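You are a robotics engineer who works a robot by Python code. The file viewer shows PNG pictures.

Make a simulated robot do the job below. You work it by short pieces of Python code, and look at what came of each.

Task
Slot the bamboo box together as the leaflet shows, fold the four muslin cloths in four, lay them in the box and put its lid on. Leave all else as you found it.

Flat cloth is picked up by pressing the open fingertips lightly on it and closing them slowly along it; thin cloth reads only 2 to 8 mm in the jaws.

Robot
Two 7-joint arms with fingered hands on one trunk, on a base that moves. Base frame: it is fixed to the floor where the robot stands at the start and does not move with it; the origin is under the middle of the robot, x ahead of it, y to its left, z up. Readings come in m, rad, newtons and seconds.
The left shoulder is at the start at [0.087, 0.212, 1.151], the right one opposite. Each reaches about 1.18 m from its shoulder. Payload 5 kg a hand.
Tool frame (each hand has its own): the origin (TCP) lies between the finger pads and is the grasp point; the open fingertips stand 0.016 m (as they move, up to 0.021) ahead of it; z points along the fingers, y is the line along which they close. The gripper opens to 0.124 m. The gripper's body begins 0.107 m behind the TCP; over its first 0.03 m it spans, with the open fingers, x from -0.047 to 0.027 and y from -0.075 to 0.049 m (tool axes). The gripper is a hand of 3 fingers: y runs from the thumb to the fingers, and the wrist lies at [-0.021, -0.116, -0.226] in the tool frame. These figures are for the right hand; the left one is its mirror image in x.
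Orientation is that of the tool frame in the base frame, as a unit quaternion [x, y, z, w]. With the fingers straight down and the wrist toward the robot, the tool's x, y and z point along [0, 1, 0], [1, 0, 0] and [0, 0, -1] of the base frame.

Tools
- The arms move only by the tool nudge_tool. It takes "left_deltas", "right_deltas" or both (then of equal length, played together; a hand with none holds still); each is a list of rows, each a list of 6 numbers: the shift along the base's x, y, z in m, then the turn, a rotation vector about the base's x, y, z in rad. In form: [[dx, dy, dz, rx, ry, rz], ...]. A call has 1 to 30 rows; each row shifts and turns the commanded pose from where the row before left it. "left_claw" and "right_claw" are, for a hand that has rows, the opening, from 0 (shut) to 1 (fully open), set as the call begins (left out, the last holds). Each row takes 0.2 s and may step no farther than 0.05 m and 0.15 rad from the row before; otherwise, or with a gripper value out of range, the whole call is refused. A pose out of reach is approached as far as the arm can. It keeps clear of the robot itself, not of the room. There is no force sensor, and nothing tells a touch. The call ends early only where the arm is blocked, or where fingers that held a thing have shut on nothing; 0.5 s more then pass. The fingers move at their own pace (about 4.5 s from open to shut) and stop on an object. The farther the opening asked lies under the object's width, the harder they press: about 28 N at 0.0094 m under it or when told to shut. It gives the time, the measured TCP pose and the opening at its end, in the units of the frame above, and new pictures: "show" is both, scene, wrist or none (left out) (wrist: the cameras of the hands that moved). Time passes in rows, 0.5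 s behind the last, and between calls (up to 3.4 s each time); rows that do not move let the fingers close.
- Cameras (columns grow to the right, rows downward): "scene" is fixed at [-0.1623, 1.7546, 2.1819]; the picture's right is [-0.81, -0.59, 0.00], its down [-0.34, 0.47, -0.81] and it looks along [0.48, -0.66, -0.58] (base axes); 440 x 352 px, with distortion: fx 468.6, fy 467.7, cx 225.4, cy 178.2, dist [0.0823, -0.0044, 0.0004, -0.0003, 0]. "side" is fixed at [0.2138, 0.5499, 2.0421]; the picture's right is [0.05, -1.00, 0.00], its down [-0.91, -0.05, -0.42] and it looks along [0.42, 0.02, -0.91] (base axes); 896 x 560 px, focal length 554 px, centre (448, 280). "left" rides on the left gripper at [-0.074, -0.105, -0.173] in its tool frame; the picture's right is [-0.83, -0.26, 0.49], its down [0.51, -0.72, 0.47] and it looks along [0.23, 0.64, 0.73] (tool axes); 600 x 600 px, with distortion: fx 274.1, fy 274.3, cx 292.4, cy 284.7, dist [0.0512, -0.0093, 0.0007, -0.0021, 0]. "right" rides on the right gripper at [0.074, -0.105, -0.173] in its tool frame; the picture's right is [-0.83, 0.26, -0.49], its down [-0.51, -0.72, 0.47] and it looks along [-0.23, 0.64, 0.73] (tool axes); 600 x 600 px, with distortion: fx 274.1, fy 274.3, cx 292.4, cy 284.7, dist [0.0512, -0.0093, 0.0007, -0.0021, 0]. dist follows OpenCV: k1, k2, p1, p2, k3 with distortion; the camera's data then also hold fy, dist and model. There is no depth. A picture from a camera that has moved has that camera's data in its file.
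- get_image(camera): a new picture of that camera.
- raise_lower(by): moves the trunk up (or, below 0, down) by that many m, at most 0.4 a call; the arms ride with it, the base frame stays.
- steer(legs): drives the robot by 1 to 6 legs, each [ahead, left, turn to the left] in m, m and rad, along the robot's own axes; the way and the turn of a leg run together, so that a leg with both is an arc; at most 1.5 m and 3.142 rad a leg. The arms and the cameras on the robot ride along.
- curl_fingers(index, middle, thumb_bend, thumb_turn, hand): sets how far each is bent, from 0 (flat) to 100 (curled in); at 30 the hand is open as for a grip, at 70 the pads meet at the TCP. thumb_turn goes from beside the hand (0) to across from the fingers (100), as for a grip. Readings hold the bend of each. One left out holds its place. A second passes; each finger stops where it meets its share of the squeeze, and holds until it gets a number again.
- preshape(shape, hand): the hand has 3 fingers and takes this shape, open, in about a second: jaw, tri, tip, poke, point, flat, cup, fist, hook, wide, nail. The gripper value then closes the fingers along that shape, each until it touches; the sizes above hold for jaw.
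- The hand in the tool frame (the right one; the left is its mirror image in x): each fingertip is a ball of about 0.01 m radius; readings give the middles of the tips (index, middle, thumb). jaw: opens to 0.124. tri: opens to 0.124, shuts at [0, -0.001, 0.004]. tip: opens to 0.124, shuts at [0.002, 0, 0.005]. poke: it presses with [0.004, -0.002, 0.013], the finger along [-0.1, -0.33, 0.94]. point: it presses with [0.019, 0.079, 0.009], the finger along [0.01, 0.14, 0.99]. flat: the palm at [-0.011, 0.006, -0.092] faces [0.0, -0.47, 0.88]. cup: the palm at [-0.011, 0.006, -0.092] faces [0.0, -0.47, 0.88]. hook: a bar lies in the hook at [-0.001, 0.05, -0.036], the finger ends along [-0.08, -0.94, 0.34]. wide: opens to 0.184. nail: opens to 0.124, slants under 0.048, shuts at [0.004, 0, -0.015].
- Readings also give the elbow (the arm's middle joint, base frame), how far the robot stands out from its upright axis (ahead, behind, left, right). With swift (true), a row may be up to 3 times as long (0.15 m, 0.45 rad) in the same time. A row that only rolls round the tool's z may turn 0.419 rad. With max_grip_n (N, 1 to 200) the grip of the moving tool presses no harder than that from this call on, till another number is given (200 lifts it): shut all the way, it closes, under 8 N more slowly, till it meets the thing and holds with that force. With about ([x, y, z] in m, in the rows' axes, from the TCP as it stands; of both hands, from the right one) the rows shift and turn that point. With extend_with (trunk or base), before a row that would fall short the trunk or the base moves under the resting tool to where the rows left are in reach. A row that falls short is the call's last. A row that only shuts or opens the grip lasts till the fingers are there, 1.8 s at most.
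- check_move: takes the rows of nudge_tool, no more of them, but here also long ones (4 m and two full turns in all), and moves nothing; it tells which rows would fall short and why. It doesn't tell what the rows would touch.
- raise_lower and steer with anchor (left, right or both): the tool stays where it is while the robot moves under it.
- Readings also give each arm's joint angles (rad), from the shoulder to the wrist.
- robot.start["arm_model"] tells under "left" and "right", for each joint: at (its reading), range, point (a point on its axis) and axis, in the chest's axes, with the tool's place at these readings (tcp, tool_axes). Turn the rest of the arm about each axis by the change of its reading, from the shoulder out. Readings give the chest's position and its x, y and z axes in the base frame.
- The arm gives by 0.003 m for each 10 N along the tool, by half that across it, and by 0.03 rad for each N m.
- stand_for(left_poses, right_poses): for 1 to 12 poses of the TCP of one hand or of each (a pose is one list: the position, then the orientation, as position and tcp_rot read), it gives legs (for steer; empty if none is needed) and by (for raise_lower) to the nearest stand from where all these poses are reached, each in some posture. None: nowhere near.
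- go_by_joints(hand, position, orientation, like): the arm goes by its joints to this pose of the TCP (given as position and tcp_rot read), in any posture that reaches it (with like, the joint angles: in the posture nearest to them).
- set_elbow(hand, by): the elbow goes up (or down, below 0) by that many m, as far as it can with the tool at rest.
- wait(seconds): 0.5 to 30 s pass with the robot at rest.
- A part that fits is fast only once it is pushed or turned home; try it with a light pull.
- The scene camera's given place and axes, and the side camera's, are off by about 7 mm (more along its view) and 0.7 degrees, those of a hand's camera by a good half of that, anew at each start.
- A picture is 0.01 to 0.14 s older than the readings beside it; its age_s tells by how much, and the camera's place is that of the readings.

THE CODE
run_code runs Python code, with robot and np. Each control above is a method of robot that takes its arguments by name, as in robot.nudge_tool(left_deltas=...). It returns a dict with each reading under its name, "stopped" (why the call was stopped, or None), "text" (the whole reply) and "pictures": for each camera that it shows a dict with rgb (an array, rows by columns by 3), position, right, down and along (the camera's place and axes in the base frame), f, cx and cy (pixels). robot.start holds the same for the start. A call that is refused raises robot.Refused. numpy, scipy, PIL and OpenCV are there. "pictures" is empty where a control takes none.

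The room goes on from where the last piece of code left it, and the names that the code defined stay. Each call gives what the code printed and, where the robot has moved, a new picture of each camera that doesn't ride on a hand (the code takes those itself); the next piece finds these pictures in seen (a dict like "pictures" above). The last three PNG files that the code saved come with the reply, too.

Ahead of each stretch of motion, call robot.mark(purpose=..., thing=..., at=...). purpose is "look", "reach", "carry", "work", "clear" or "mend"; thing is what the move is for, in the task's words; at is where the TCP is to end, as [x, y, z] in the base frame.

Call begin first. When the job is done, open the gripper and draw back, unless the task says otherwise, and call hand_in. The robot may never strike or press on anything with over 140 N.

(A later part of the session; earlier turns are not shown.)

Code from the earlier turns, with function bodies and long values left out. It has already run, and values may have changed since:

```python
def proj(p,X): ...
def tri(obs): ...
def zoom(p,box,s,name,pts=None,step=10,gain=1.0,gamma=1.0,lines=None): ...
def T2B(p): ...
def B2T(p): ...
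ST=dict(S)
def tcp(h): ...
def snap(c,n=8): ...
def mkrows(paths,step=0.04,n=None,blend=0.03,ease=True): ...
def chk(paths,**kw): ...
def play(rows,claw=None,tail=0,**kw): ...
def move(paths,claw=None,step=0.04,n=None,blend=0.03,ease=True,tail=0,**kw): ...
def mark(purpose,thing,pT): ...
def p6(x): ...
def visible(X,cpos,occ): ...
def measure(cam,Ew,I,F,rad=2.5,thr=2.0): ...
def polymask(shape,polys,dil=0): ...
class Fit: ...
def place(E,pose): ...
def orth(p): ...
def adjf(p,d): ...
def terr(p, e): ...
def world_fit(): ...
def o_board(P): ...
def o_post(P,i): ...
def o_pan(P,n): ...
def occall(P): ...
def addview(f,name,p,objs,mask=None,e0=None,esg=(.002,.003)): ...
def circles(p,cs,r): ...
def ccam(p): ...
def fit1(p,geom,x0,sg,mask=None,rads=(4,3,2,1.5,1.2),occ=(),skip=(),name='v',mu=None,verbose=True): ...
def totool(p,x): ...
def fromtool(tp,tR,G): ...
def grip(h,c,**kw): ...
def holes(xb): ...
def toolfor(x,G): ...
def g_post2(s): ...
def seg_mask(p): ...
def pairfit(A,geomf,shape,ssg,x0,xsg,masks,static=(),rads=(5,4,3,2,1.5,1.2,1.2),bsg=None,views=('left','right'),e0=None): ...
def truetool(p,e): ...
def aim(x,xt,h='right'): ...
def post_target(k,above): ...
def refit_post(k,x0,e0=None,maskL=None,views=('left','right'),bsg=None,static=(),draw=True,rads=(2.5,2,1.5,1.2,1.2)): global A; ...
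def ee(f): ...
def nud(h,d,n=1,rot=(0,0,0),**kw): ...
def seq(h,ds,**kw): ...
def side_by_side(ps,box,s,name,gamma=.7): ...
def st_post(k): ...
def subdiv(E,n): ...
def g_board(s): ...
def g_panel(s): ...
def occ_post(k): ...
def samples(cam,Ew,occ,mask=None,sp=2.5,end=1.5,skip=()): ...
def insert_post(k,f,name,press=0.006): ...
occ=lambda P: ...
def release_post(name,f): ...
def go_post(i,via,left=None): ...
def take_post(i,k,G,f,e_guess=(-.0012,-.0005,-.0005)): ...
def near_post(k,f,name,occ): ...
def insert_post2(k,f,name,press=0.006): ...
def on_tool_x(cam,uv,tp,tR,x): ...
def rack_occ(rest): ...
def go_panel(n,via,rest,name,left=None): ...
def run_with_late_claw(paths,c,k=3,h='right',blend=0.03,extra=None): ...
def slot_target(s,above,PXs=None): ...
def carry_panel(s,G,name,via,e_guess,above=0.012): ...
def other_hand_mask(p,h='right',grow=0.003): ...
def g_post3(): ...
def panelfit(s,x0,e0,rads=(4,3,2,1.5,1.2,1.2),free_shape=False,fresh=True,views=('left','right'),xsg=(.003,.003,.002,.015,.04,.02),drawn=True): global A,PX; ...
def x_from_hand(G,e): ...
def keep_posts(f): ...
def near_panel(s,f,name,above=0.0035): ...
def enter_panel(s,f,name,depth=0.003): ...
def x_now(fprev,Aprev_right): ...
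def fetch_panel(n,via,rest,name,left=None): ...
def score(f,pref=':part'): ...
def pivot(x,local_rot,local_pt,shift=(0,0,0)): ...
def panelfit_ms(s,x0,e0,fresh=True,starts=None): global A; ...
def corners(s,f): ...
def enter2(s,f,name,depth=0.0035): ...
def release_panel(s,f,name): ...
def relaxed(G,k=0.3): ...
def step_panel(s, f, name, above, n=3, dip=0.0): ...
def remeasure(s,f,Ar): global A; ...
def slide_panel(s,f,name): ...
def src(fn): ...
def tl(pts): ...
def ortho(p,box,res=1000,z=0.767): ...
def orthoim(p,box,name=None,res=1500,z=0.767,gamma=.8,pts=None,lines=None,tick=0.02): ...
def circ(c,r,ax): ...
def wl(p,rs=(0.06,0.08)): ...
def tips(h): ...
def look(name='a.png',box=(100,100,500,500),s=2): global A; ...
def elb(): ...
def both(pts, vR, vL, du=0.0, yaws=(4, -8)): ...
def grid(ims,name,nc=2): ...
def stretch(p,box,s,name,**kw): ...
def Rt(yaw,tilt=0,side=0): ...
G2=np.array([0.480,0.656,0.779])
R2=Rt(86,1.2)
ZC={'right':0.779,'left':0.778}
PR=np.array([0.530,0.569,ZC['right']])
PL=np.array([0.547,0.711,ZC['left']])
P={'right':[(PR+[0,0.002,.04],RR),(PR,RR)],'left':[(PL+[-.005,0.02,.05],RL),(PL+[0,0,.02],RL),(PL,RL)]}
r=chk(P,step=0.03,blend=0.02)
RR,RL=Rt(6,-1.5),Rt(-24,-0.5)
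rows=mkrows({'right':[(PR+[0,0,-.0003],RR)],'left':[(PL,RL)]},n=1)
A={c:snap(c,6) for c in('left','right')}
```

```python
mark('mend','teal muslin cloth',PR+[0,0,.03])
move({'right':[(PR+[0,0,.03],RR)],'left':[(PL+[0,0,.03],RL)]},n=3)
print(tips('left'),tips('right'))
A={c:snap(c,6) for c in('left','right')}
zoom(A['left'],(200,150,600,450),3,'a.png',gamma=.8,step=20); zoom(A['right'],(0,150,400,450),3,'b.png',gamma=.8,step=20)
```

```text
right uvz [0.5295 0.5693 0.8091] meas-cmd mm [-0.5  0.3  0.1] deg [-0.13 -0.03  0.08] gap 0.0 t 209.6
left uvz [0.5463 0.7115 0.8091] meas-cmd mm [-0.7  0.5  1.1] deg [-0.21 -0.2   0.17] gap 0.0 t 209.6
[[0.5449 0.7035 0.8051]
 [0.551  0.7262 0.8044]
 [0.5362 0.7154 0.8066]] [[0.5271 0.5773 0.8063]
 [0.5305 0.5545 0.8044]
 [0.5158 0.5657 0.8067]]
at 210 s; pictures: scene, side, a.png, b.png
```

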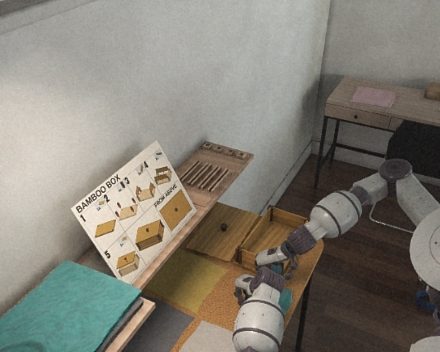

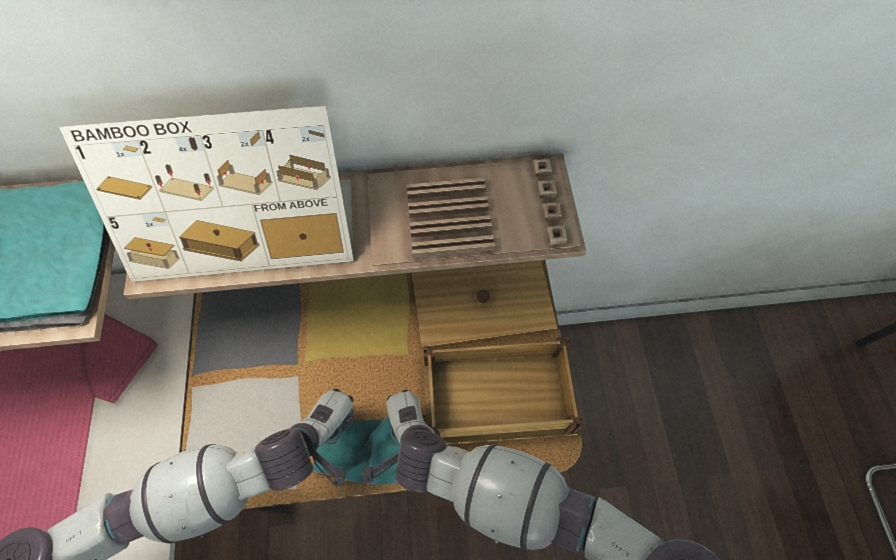

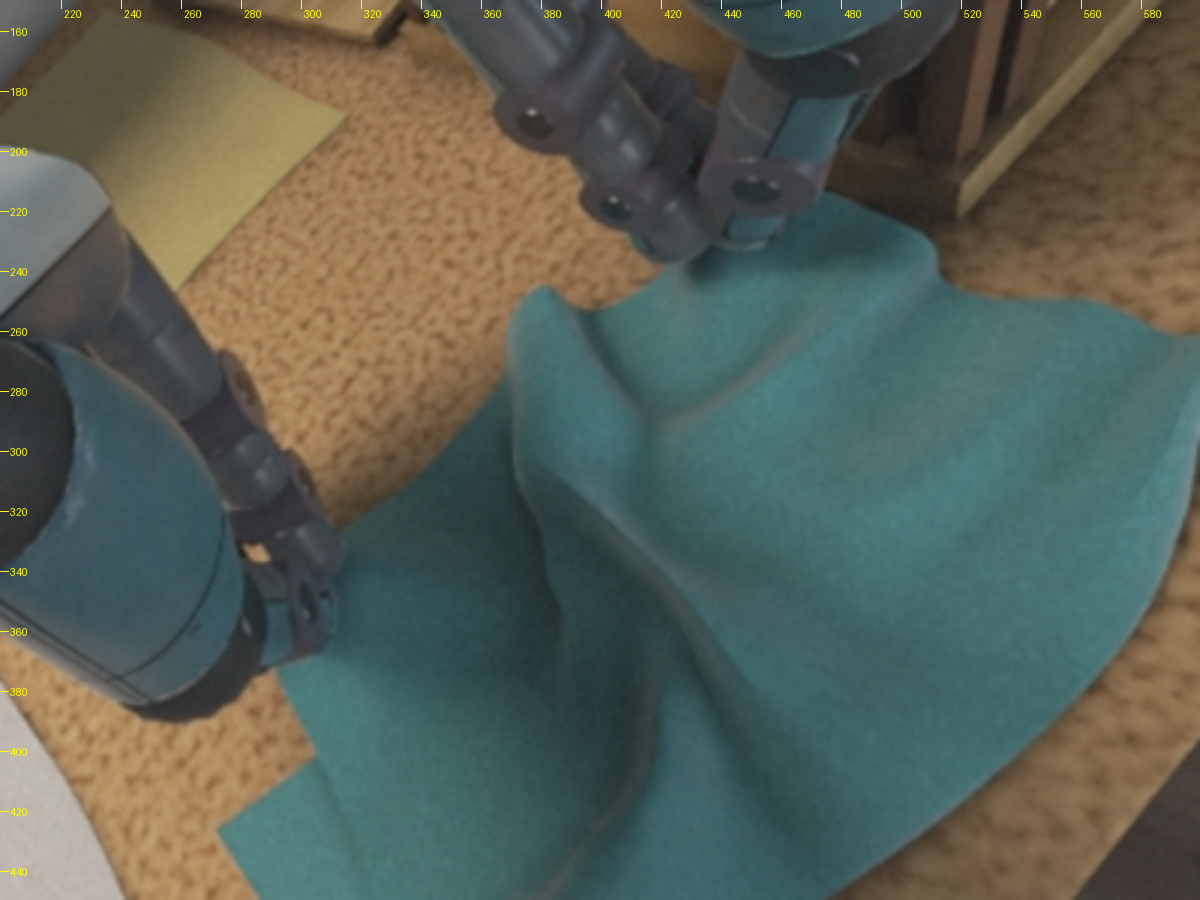

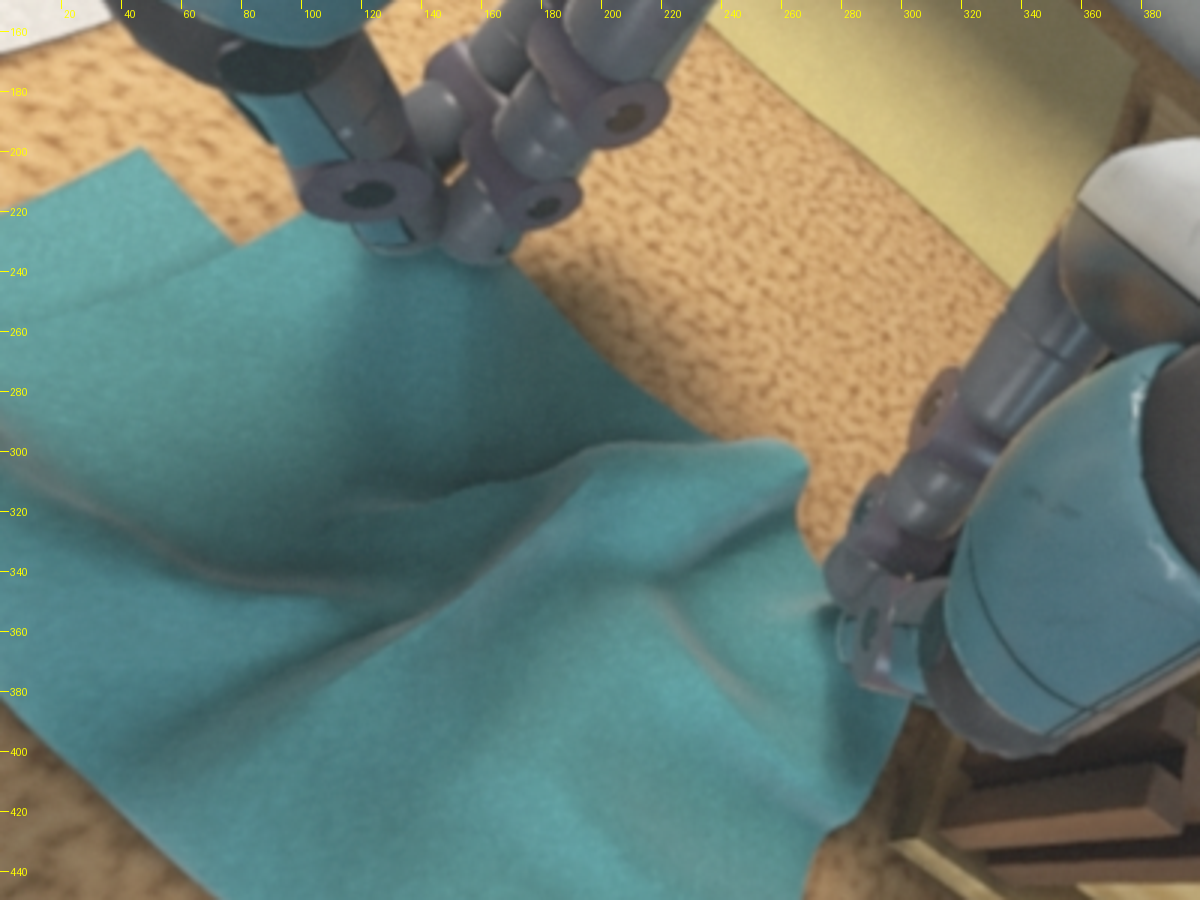

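```python
P={'right':[((0.55,0.575,0.90),Rt(6)),((0.62,0.58,1.035),Rt(6))],'left':[((0.56,0.765,0.90),Rt(-12)),((0.62,0.785,1.035),Rt(-10))]}
r=chk(P,step=0.03); assert 'every row' in r['text']
mark('mend','teal muslin cloth',(0.62,0.58,1.035))
move(P,step=0.03); elb()
print(tips('left'),tips('right'))
A={c:snap(c,3) for c in('left','right','scene')}
zoom(A['left'],(200,100,600,500),2,'a.png',gamma=.8,step=20); zoom(A['right'],(0,100,400,500),2,'b.png',gamma=.8,step=20)
zoom(A['scene'],(160,160,330,352),5,'c.png',gamma=.7)
```

```text
11 rows; every row is in reach
left fingertips at the last pose, as now bent (base frame): [[0.489, 0.867, 1.032], [0.486, 0.89, 1.032], [0.476, 0.875, 1.034]]
right fingertips at the last pose, as now bent (base frame): [[0.515, 0.679, 1.032], [0.523, 0.658, 1.031], [0.507, 0.667, 1.032]]
right uvz [0.6199 0.58   1.0354] meas-cmd mm [-0.1 -0.   0.4] deg [0.   0.16 0.24] gap 0.0 t 212.5
left uvz [0.6203 0.7855 1.0357] meas-cmd mm [0.3 0.5 0.7] deg [-0.25 -0.04  0.15] gap 0.0 t 212.5
elbows [0.3367 1.2095 1.1211] [0.2175 0.2109 1.2469]
[[0.62   0.7787 1.0322]
 [0.6213 0.8009 1.0309]
 [0.6095 0.7869 1.0332]] [[0.621  0.5869 1.0315]
 [0.6234 0.5651 1.0329]
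 [0.6098 0.5773 1.0328]]
at 214 s; pictures: scene, side, a.png, b.png, c.png
```

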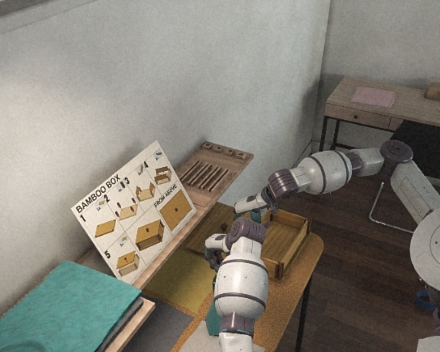

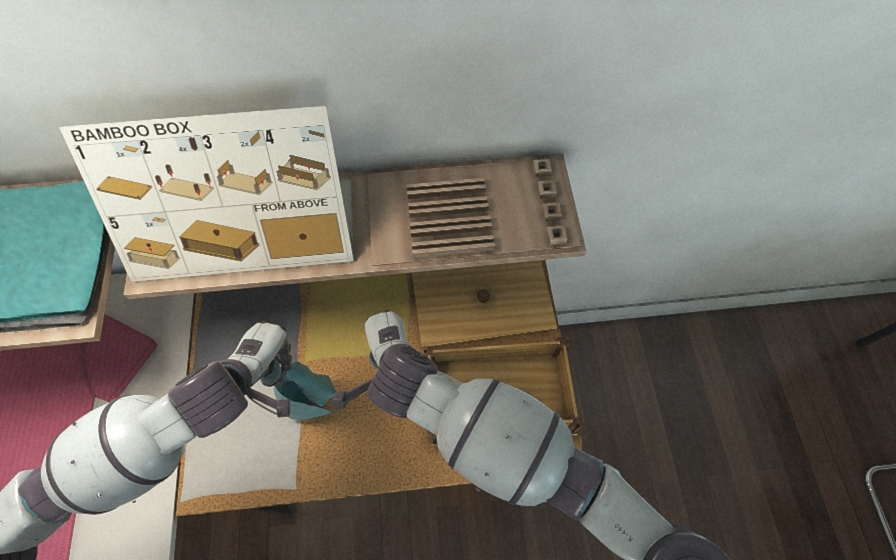

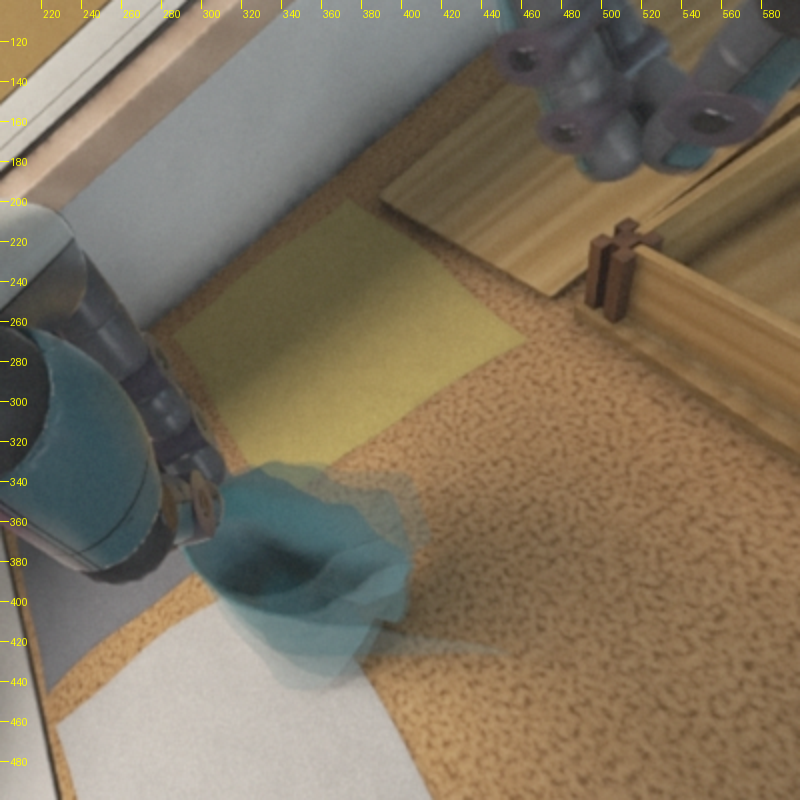

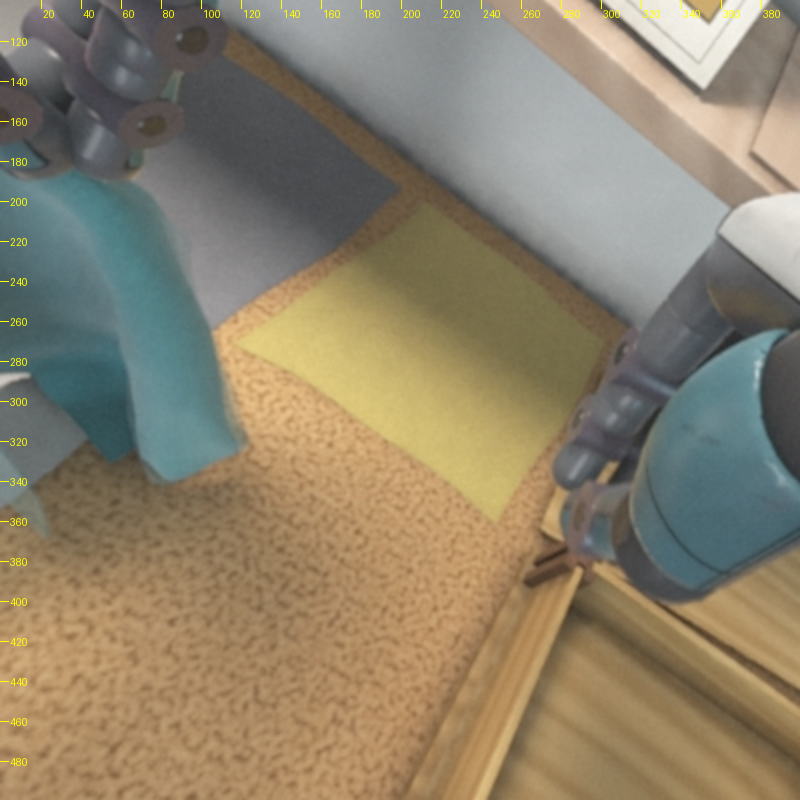

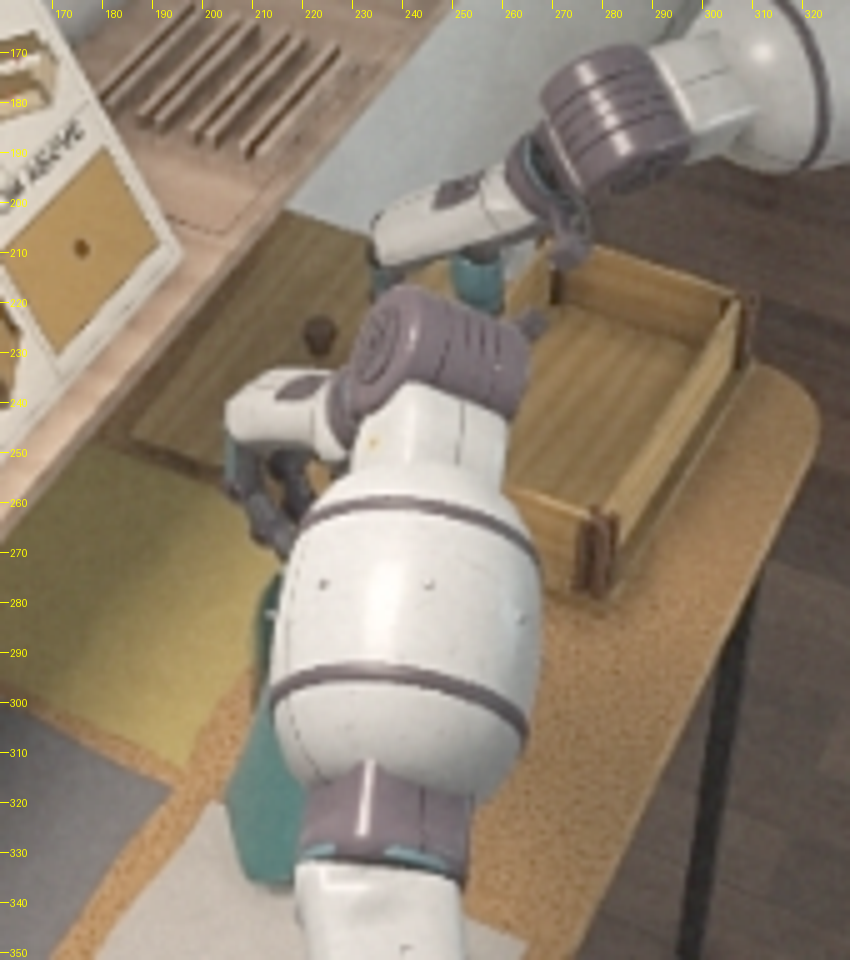

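```python
A={c:snap(c,3) for c in('left','right','scene','side')}
A={c:snap(c,6) for c in('left','right','scene','side')}
zoom(A['left'],(230,280,480,500),4,'a.png',gamma=.8,step=20); zoom(A['right'],(0,130,200,420),4,'b.png',gamma=.8,step=20)
zoom(A['side'],(240,330,400,450),7,'c.png',gamma=.7)
print(ST['t'])
```

```text
212.5
at 217 s; pictures: a.png, b.png, c.png
```

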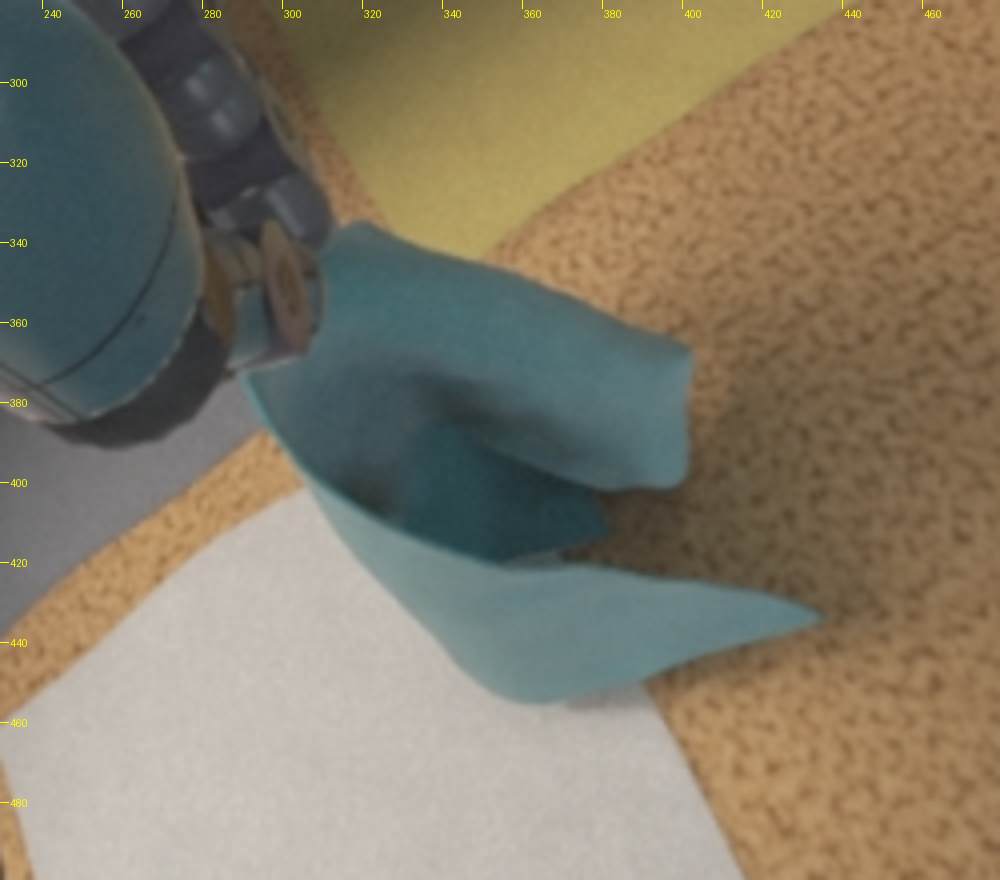

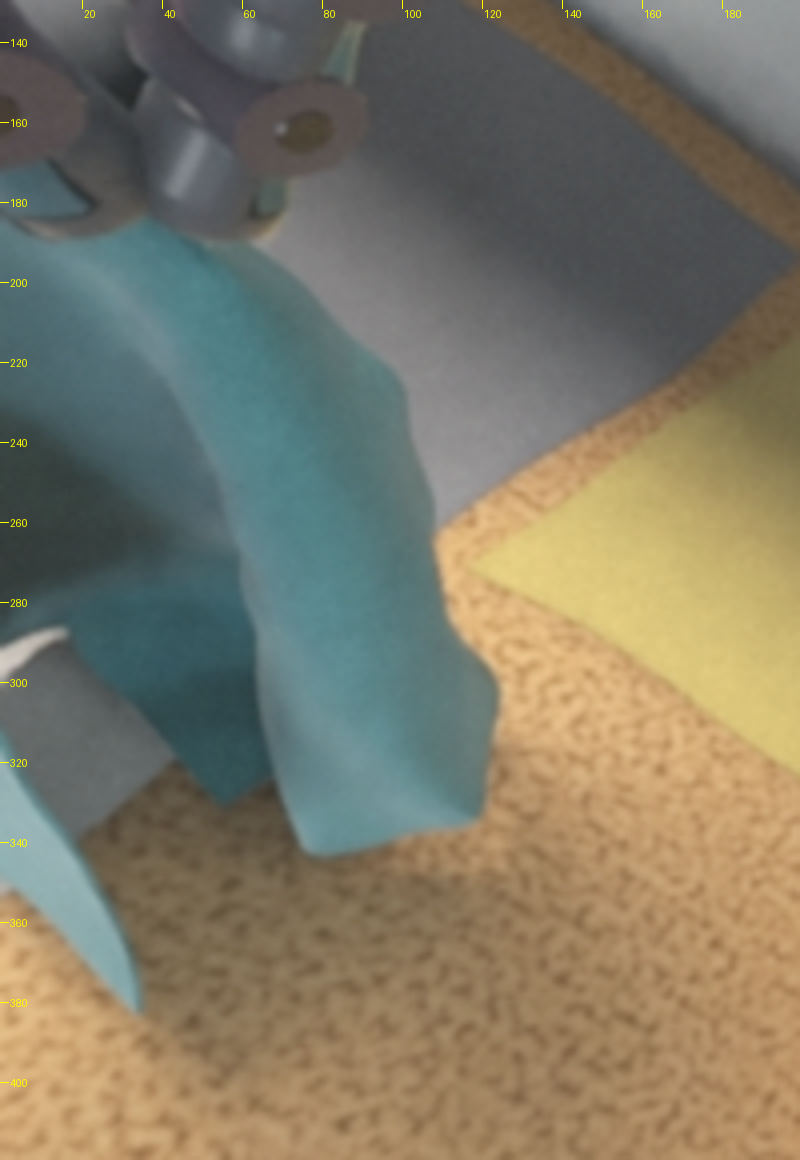

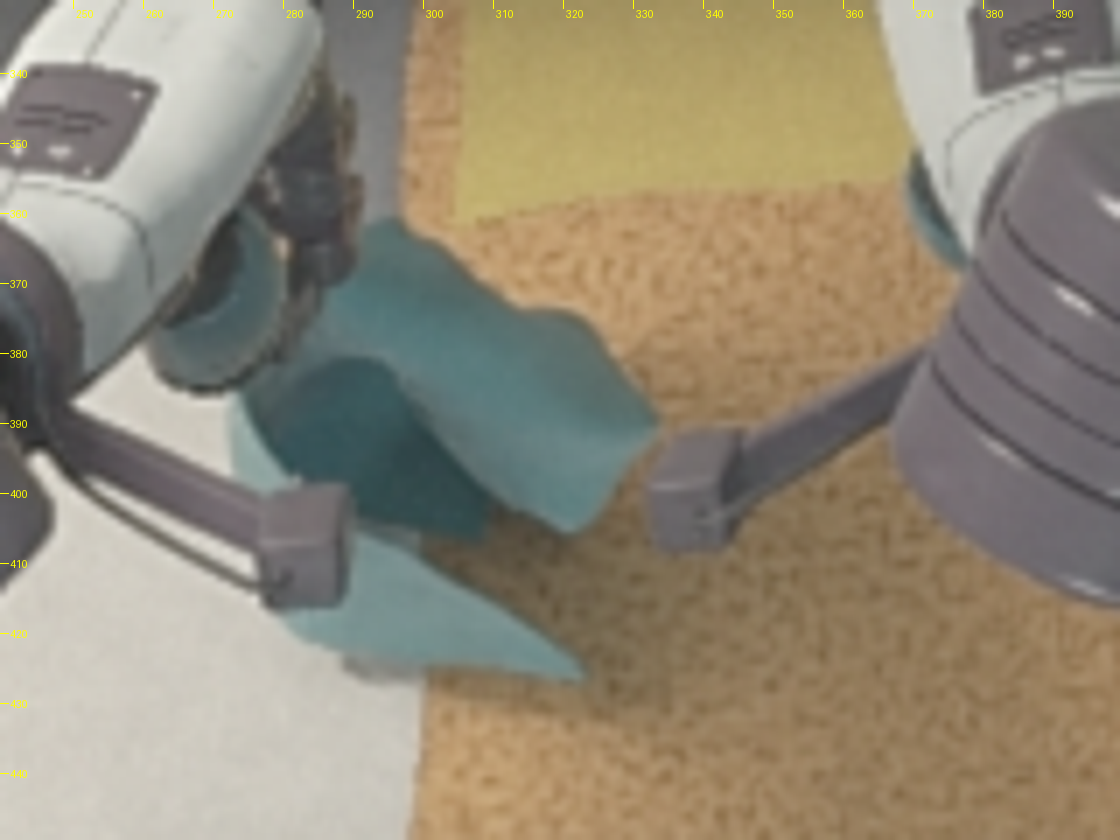

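```python
cl,cr,cs=[ccam(A[c]) for c in('left','right','side')]
for a,b,c in[((435.5,434),(34,382.5),(323,427)),((403,367),(120,334),(333.5,391)),((382,413),(55,331),(308,407)),((400,400),(77,343),(321,406))]:
    X,e=tri([(cl,a),(cr,b),(cs,c)]); print(B2T(X),e,np.linalg.norm(X-tcp('left')[0]))
```

```text
[0.5423 0.7452 0.8234] [array([0.3, 1. ]), array([ 0.2, -0.3]), array([ 0.2, -0.3])] 0.22979235935345155
[0.6257 0.7251 0.8002] [array([0.1, 0. ]), array([-1.1,  0.5]), array([ 0.2, -0.6])] 0.2431880747490997
[0.6013 0.7894 0.7695] [array([-0.1,  0.3]), array([ 0.1, -0.5]), array([0.3, 0.1])] 0.2669489323806909
[0.5979 0.7567 0.7842] [array([0.2, 0.6]), array([-0.3, -0.1]), array([ 0.2, -0.4])] 0.25411189733829176
at 217 s; pictures: none, as the robot has not moved
```

```python
Rg=Rt(38,0,45); zt=B2T(Rg[:,2]); G=np.array([0.617,0.739,0.810]); pre=G-0.055*zt
P={'right':[((0.635,0.62,0.93),Rt(25,0,25)),(pre,Rg)]}
r=chk(P,step=0.035); assert 'every row' in r['text']
mark('mend','teal muslin cloth',pre)
move(P,step=0.035,claw={'right':0.05/.124}); elb(); print(tips('right'))
A={c:snap(c,4) for c in('left','right','side')}
cl,cr,cs=[ccam(A[c]) for c in('left','right','side')]
pts=np.array([T2B(G),T2B((0.6257,0.7251,0.8002))])
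zoom(A['left'],(230,250,500,500),4,'a.png',gamma=.8,step=20,pts=proj(cl,pts)); zoom(A['right'],(100,150,400,450),3,'b.png',gamma=.8,step=20,pts=proj(cr,pts))
```

```text
11 rows; every row is in reach
right fingertips at the last pose, as now bent (base frame): [[0.515, 0.812, 0.852], [0.528, 0.799, 0.835], [0.51, 0.794, 0.847]]
right uvz [0.6404 0.7084 0.8499] meas-cmd mm [-0.5  0.1  1. ] deg [ 0.08 -0.12  0.22] gap 0.0513 t 219.7
elbows [0.3366 1.21   1.1201] [0.2778 0.2772 1.0489]
[[0.661  0.7369 0.8522]
 [0.6722 0.7241 0.835 ]
 [0.6107 0.6873 0.8473]]
at 220 s; pictures: scene, side, a.png, b.png
```

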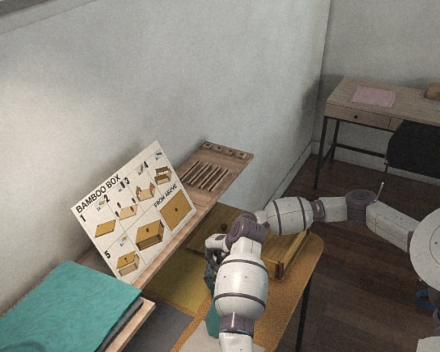

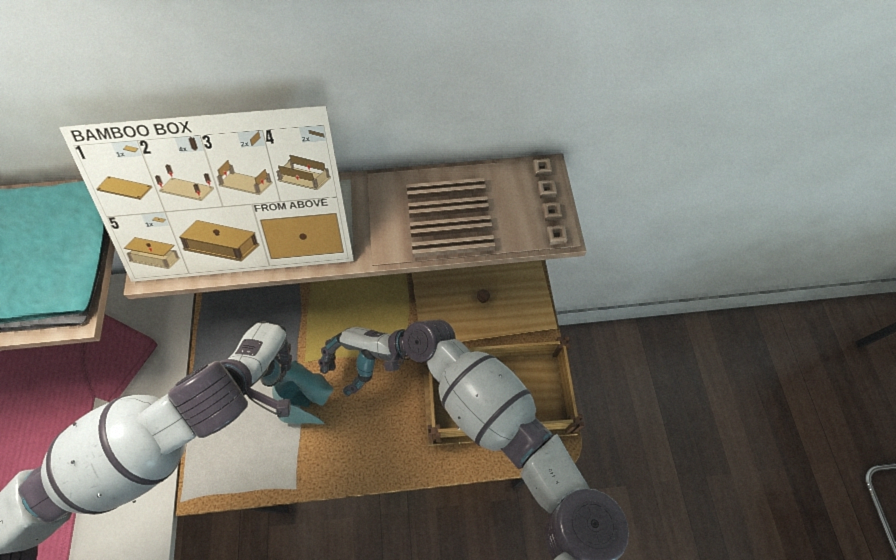

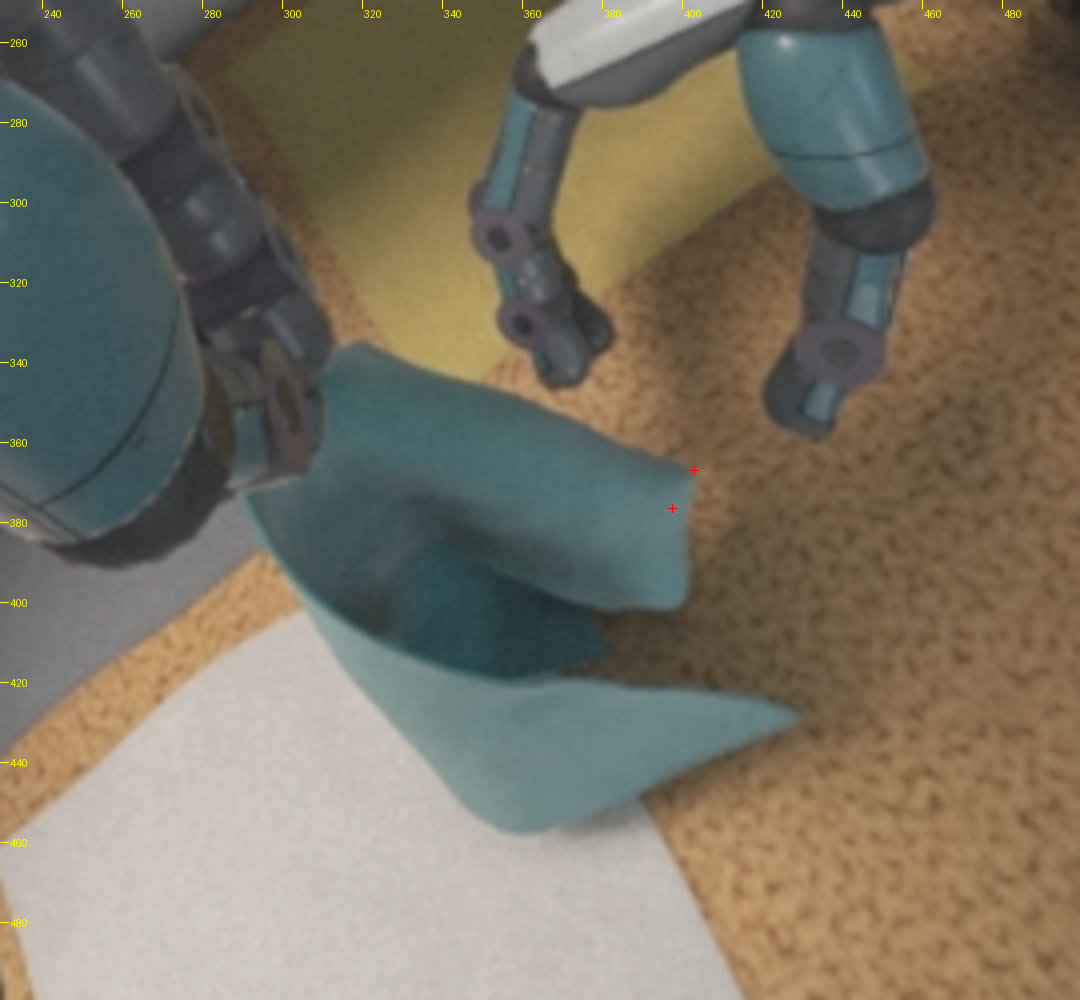

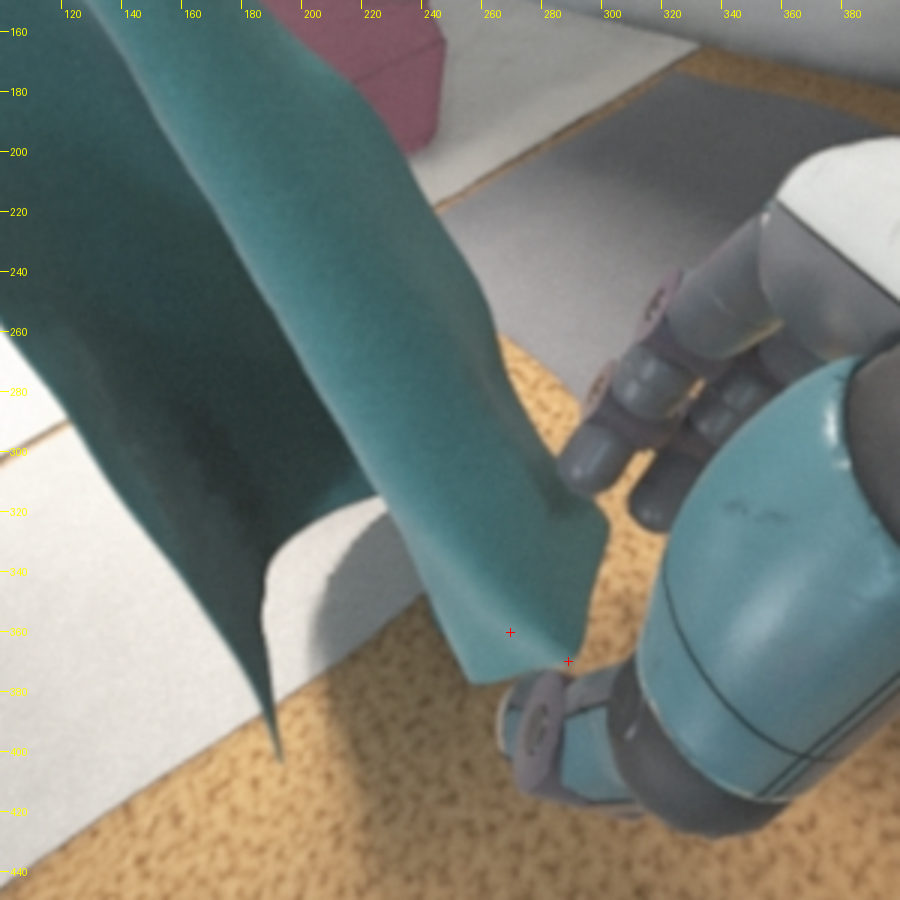

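```python
Gt=G+0.002*B2T(Rg[:,1])+[0,0,.002]
mark('mend','teal muslin cloth',Gt)
move({'right':[(Gt,Rg)]},n=4,claw={'right':0.04/.124})
A={c:snap(c,3) for c in('left','right')}
zoom(A['left'],(300,280,500,480),5,'a.png',gamma=.8,step=20); zoom(A['right'],(130,200,400,450),4,'b.png',gamma=.8,step=20)
```

```text
right uvz [0.6182 0.7396 0.812 ] meas-cmd mm [-0.4 -0.7  0. ] deg [ 0.13 -0.16  0.08] gap 0.0403 t 221.7
at 222 s; pictures: scene, side, a.png, b.png
```

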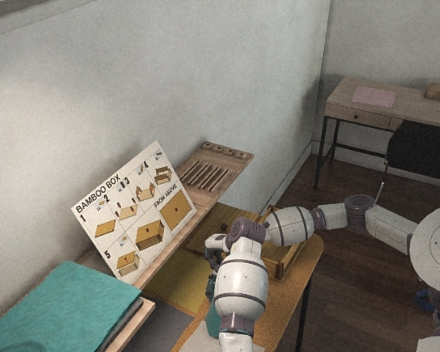

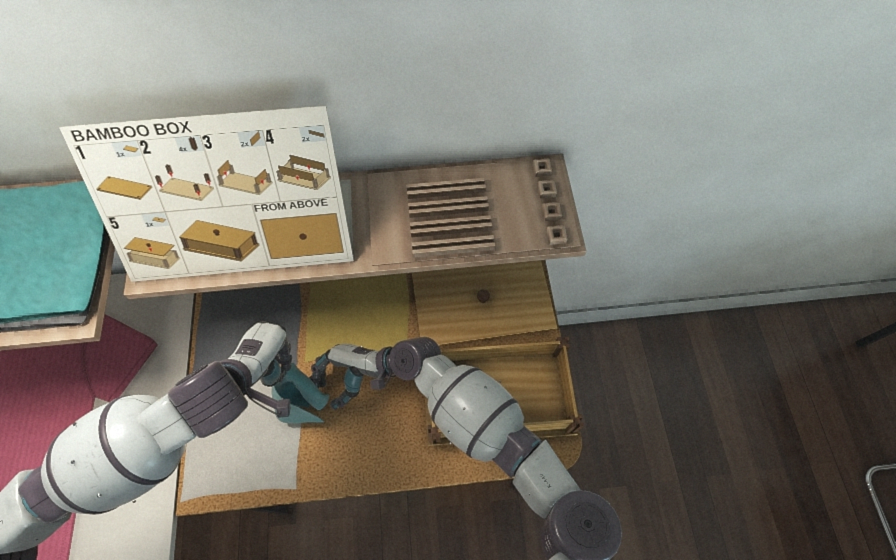

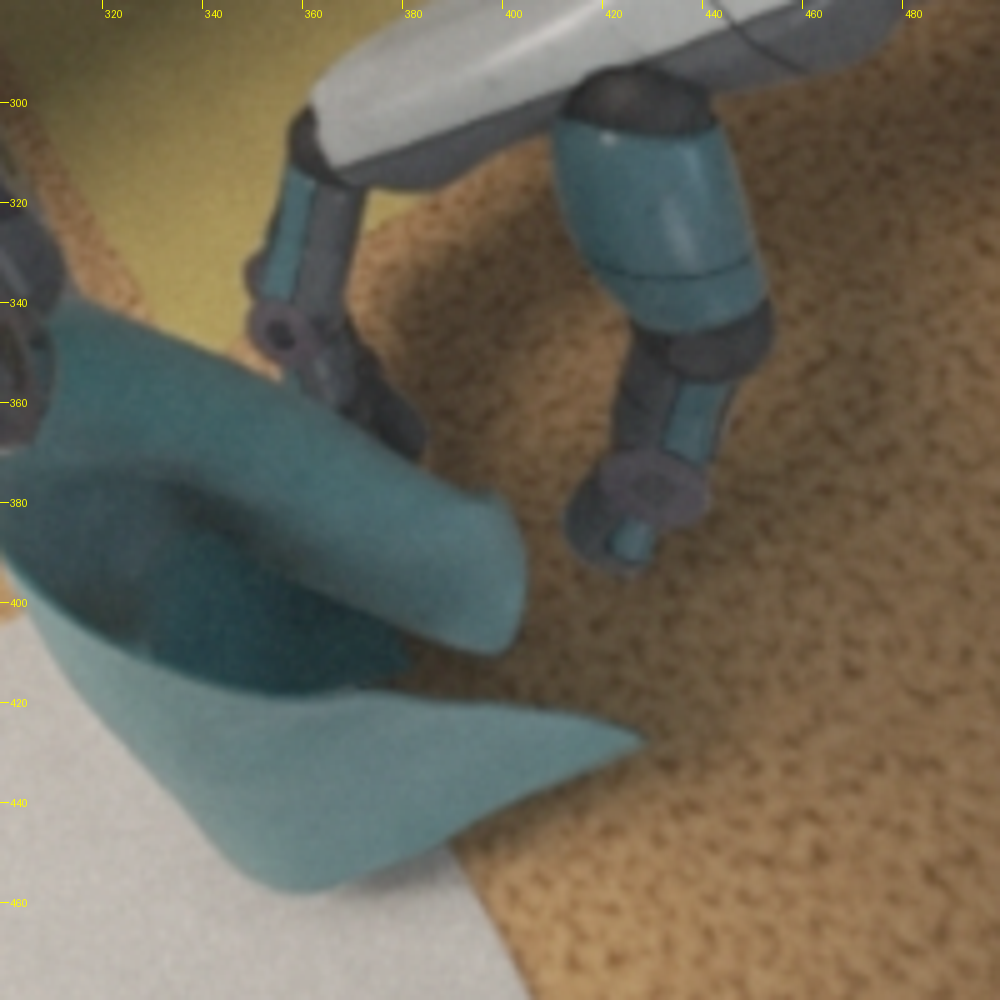

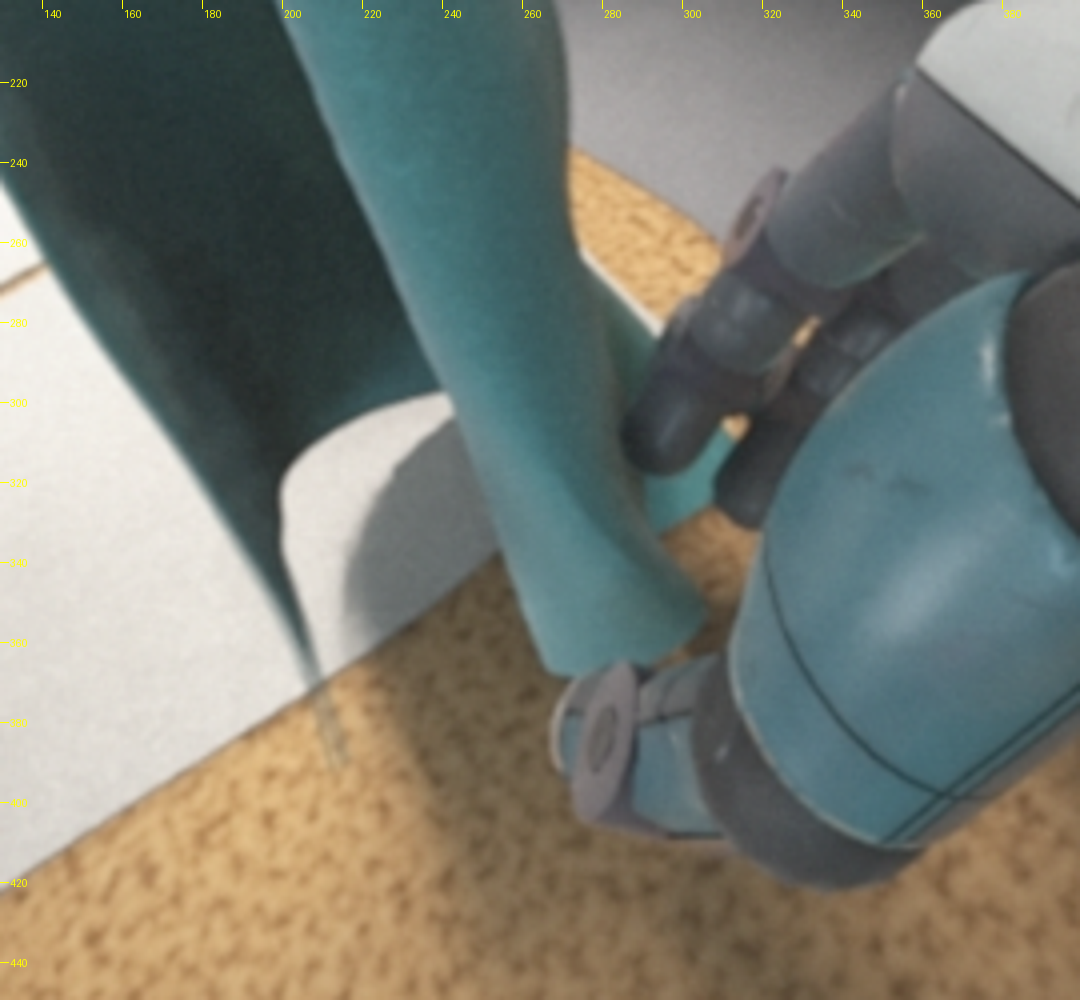

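```python
A={c:snap(c,10) for c in('left','right','side','scene')}
stretch(A['left'],(330,330,450,440),9,'a.png',gamma=.8,step=20); stretch(A['right'],(220,200,350,400),6,'b.png',gamma=.8,step=20)
zoom(A['side'],(270,350,360,435),11,'c.png',gamma=.7)
```

```text
at 222 s; pictures: a.png, b.png, c.png
```

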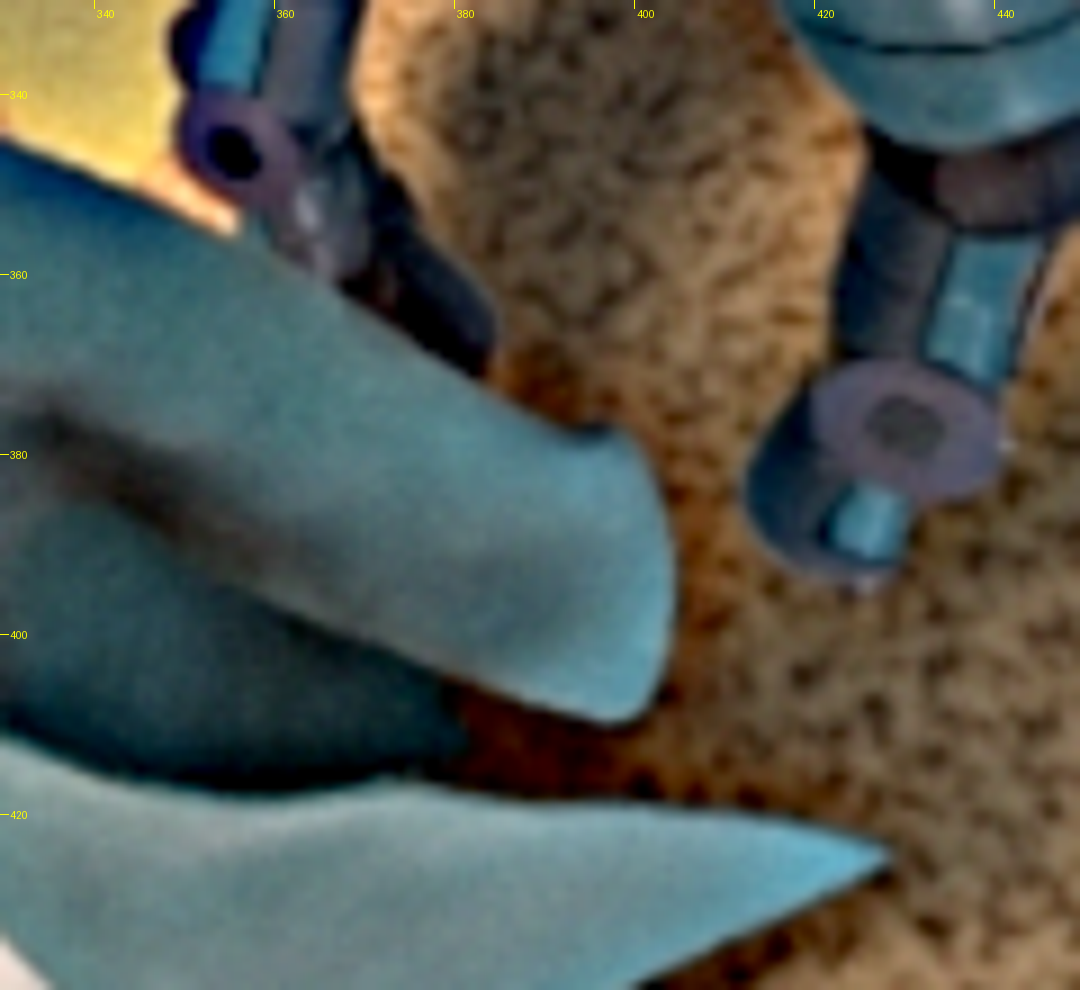

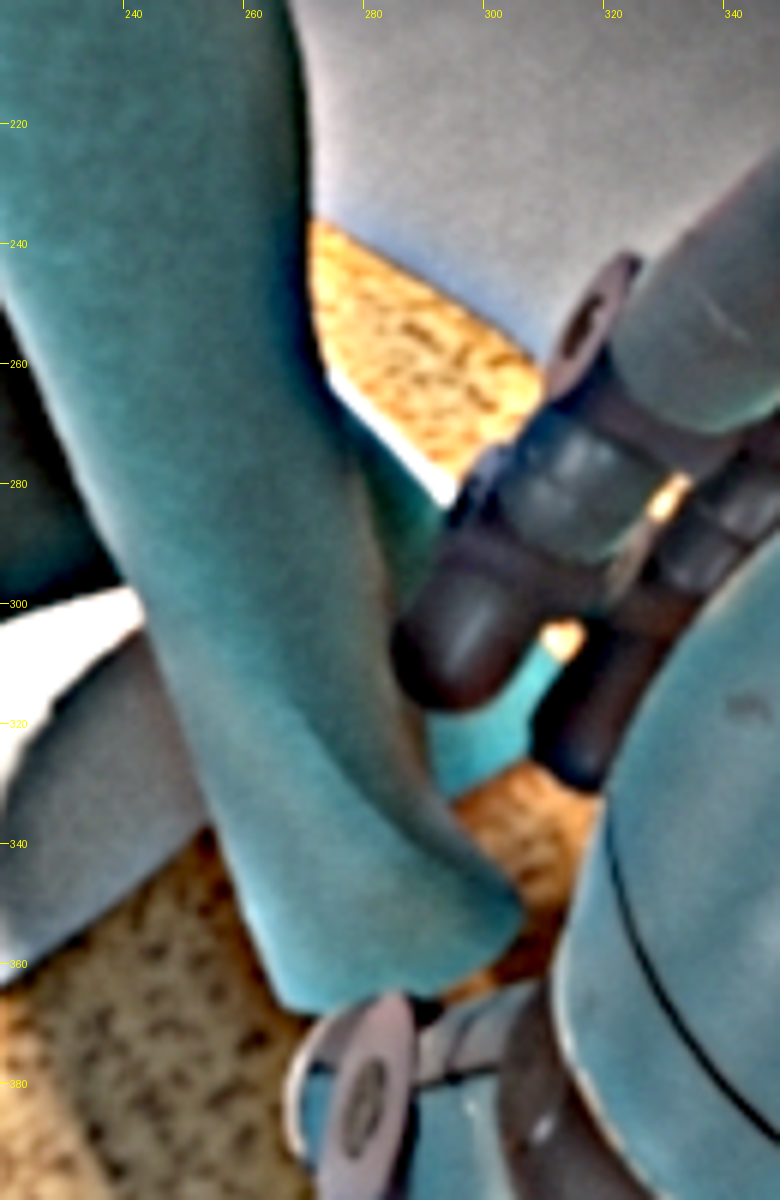

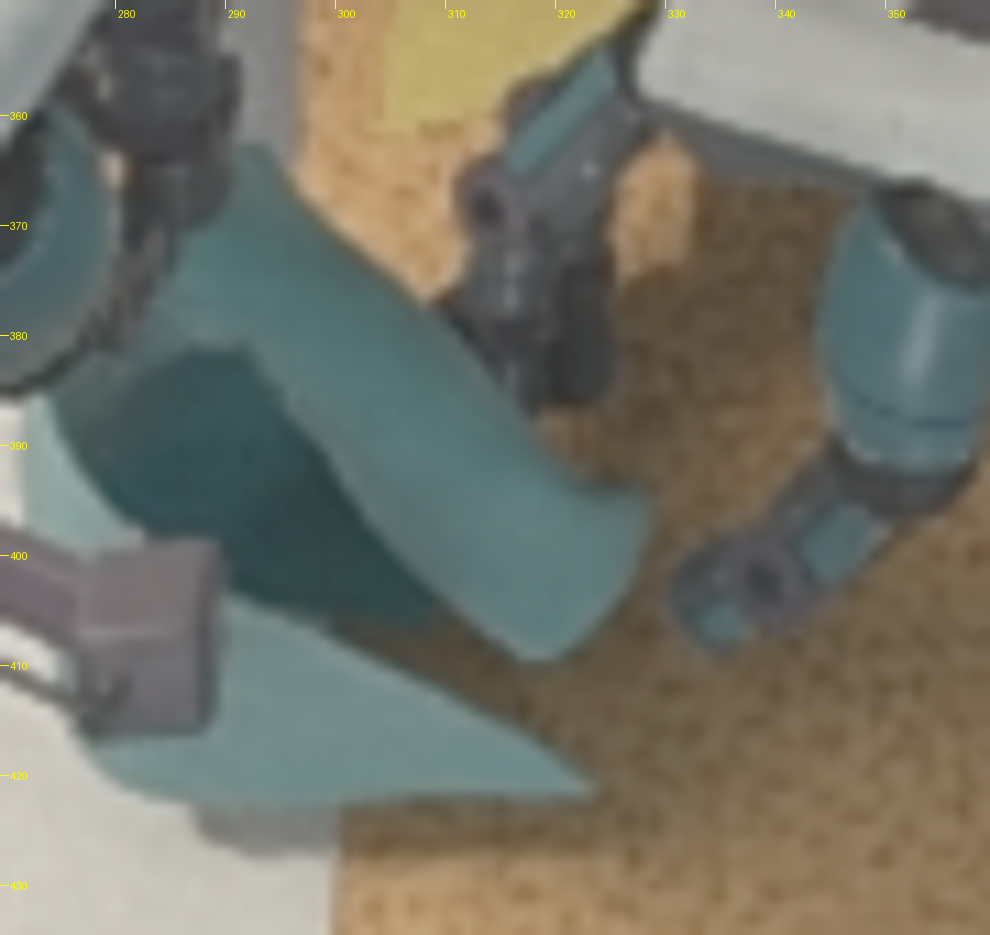

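```python
cl,cr,cs=[ccam(A[c]) for c in('left','right','side')]
X,e=tri([(cl,(398,377.5)),(cr,(306,351)),(cs,(328.5,394.5))]); X2,e2=tri([(cl,(398.5,409)),(cr,(267,367)),(cs,(318.5,409.5))])
tp,tR=tcp('right'); print(B2T(X),e,(X-tp)@tR); print(B2T(X2),e2,(X2-tp)@tR)
```

```text
[0.6191 0.7387 0.7972] [array([ 0.7, -0.1]), array([0.1, 0.7]), array([-0.6, -0.3])] [-0.0113  0.0001  0.0096]
[0.5913 0.7652 0.7761] [array([1.2, 0.6]), array([ 1.2, -1.7]), array([-0.2,  0.2])] [ 0.0006 -0.0055  0.0513]
at 222 s; pictures: none, as the robot has not moved
```

```python
Gt2=Gt+B2T(Rg@np.array([0.003,0.001,0.015]))
mark('mend','teal muslin cloth',Gt2)
play(mkrows({'right':[(Gt2,Rg)]},n=2),claw={'right':0},tail=6,max_grip_n=25)
print(ST['right_fingertips'])
A={c:snap(c,3) for c in('left','right')}
zoom(A['left'],(300,280,500,480),5,'a.png',gamma=.8,step=20); zoom(A['right'],(130,200,400,450),4,'b.png',gamma=.8,step=20)
```

```text
right uvz [0.6116 0.7508 0.804 ] meas-cmd mm [ 0.1 -0.1  0.5] deg [ 0.13 -0.16  0.08] gap 0.0 t 224.3
[[0.0086, 0.0073, 0.0059], [-0.0155, 0.0028, 0.0048], [-0.0005, -0.0131, 0.0042]]
at 225 s; pictures: scene, side, a.png, b.png
```

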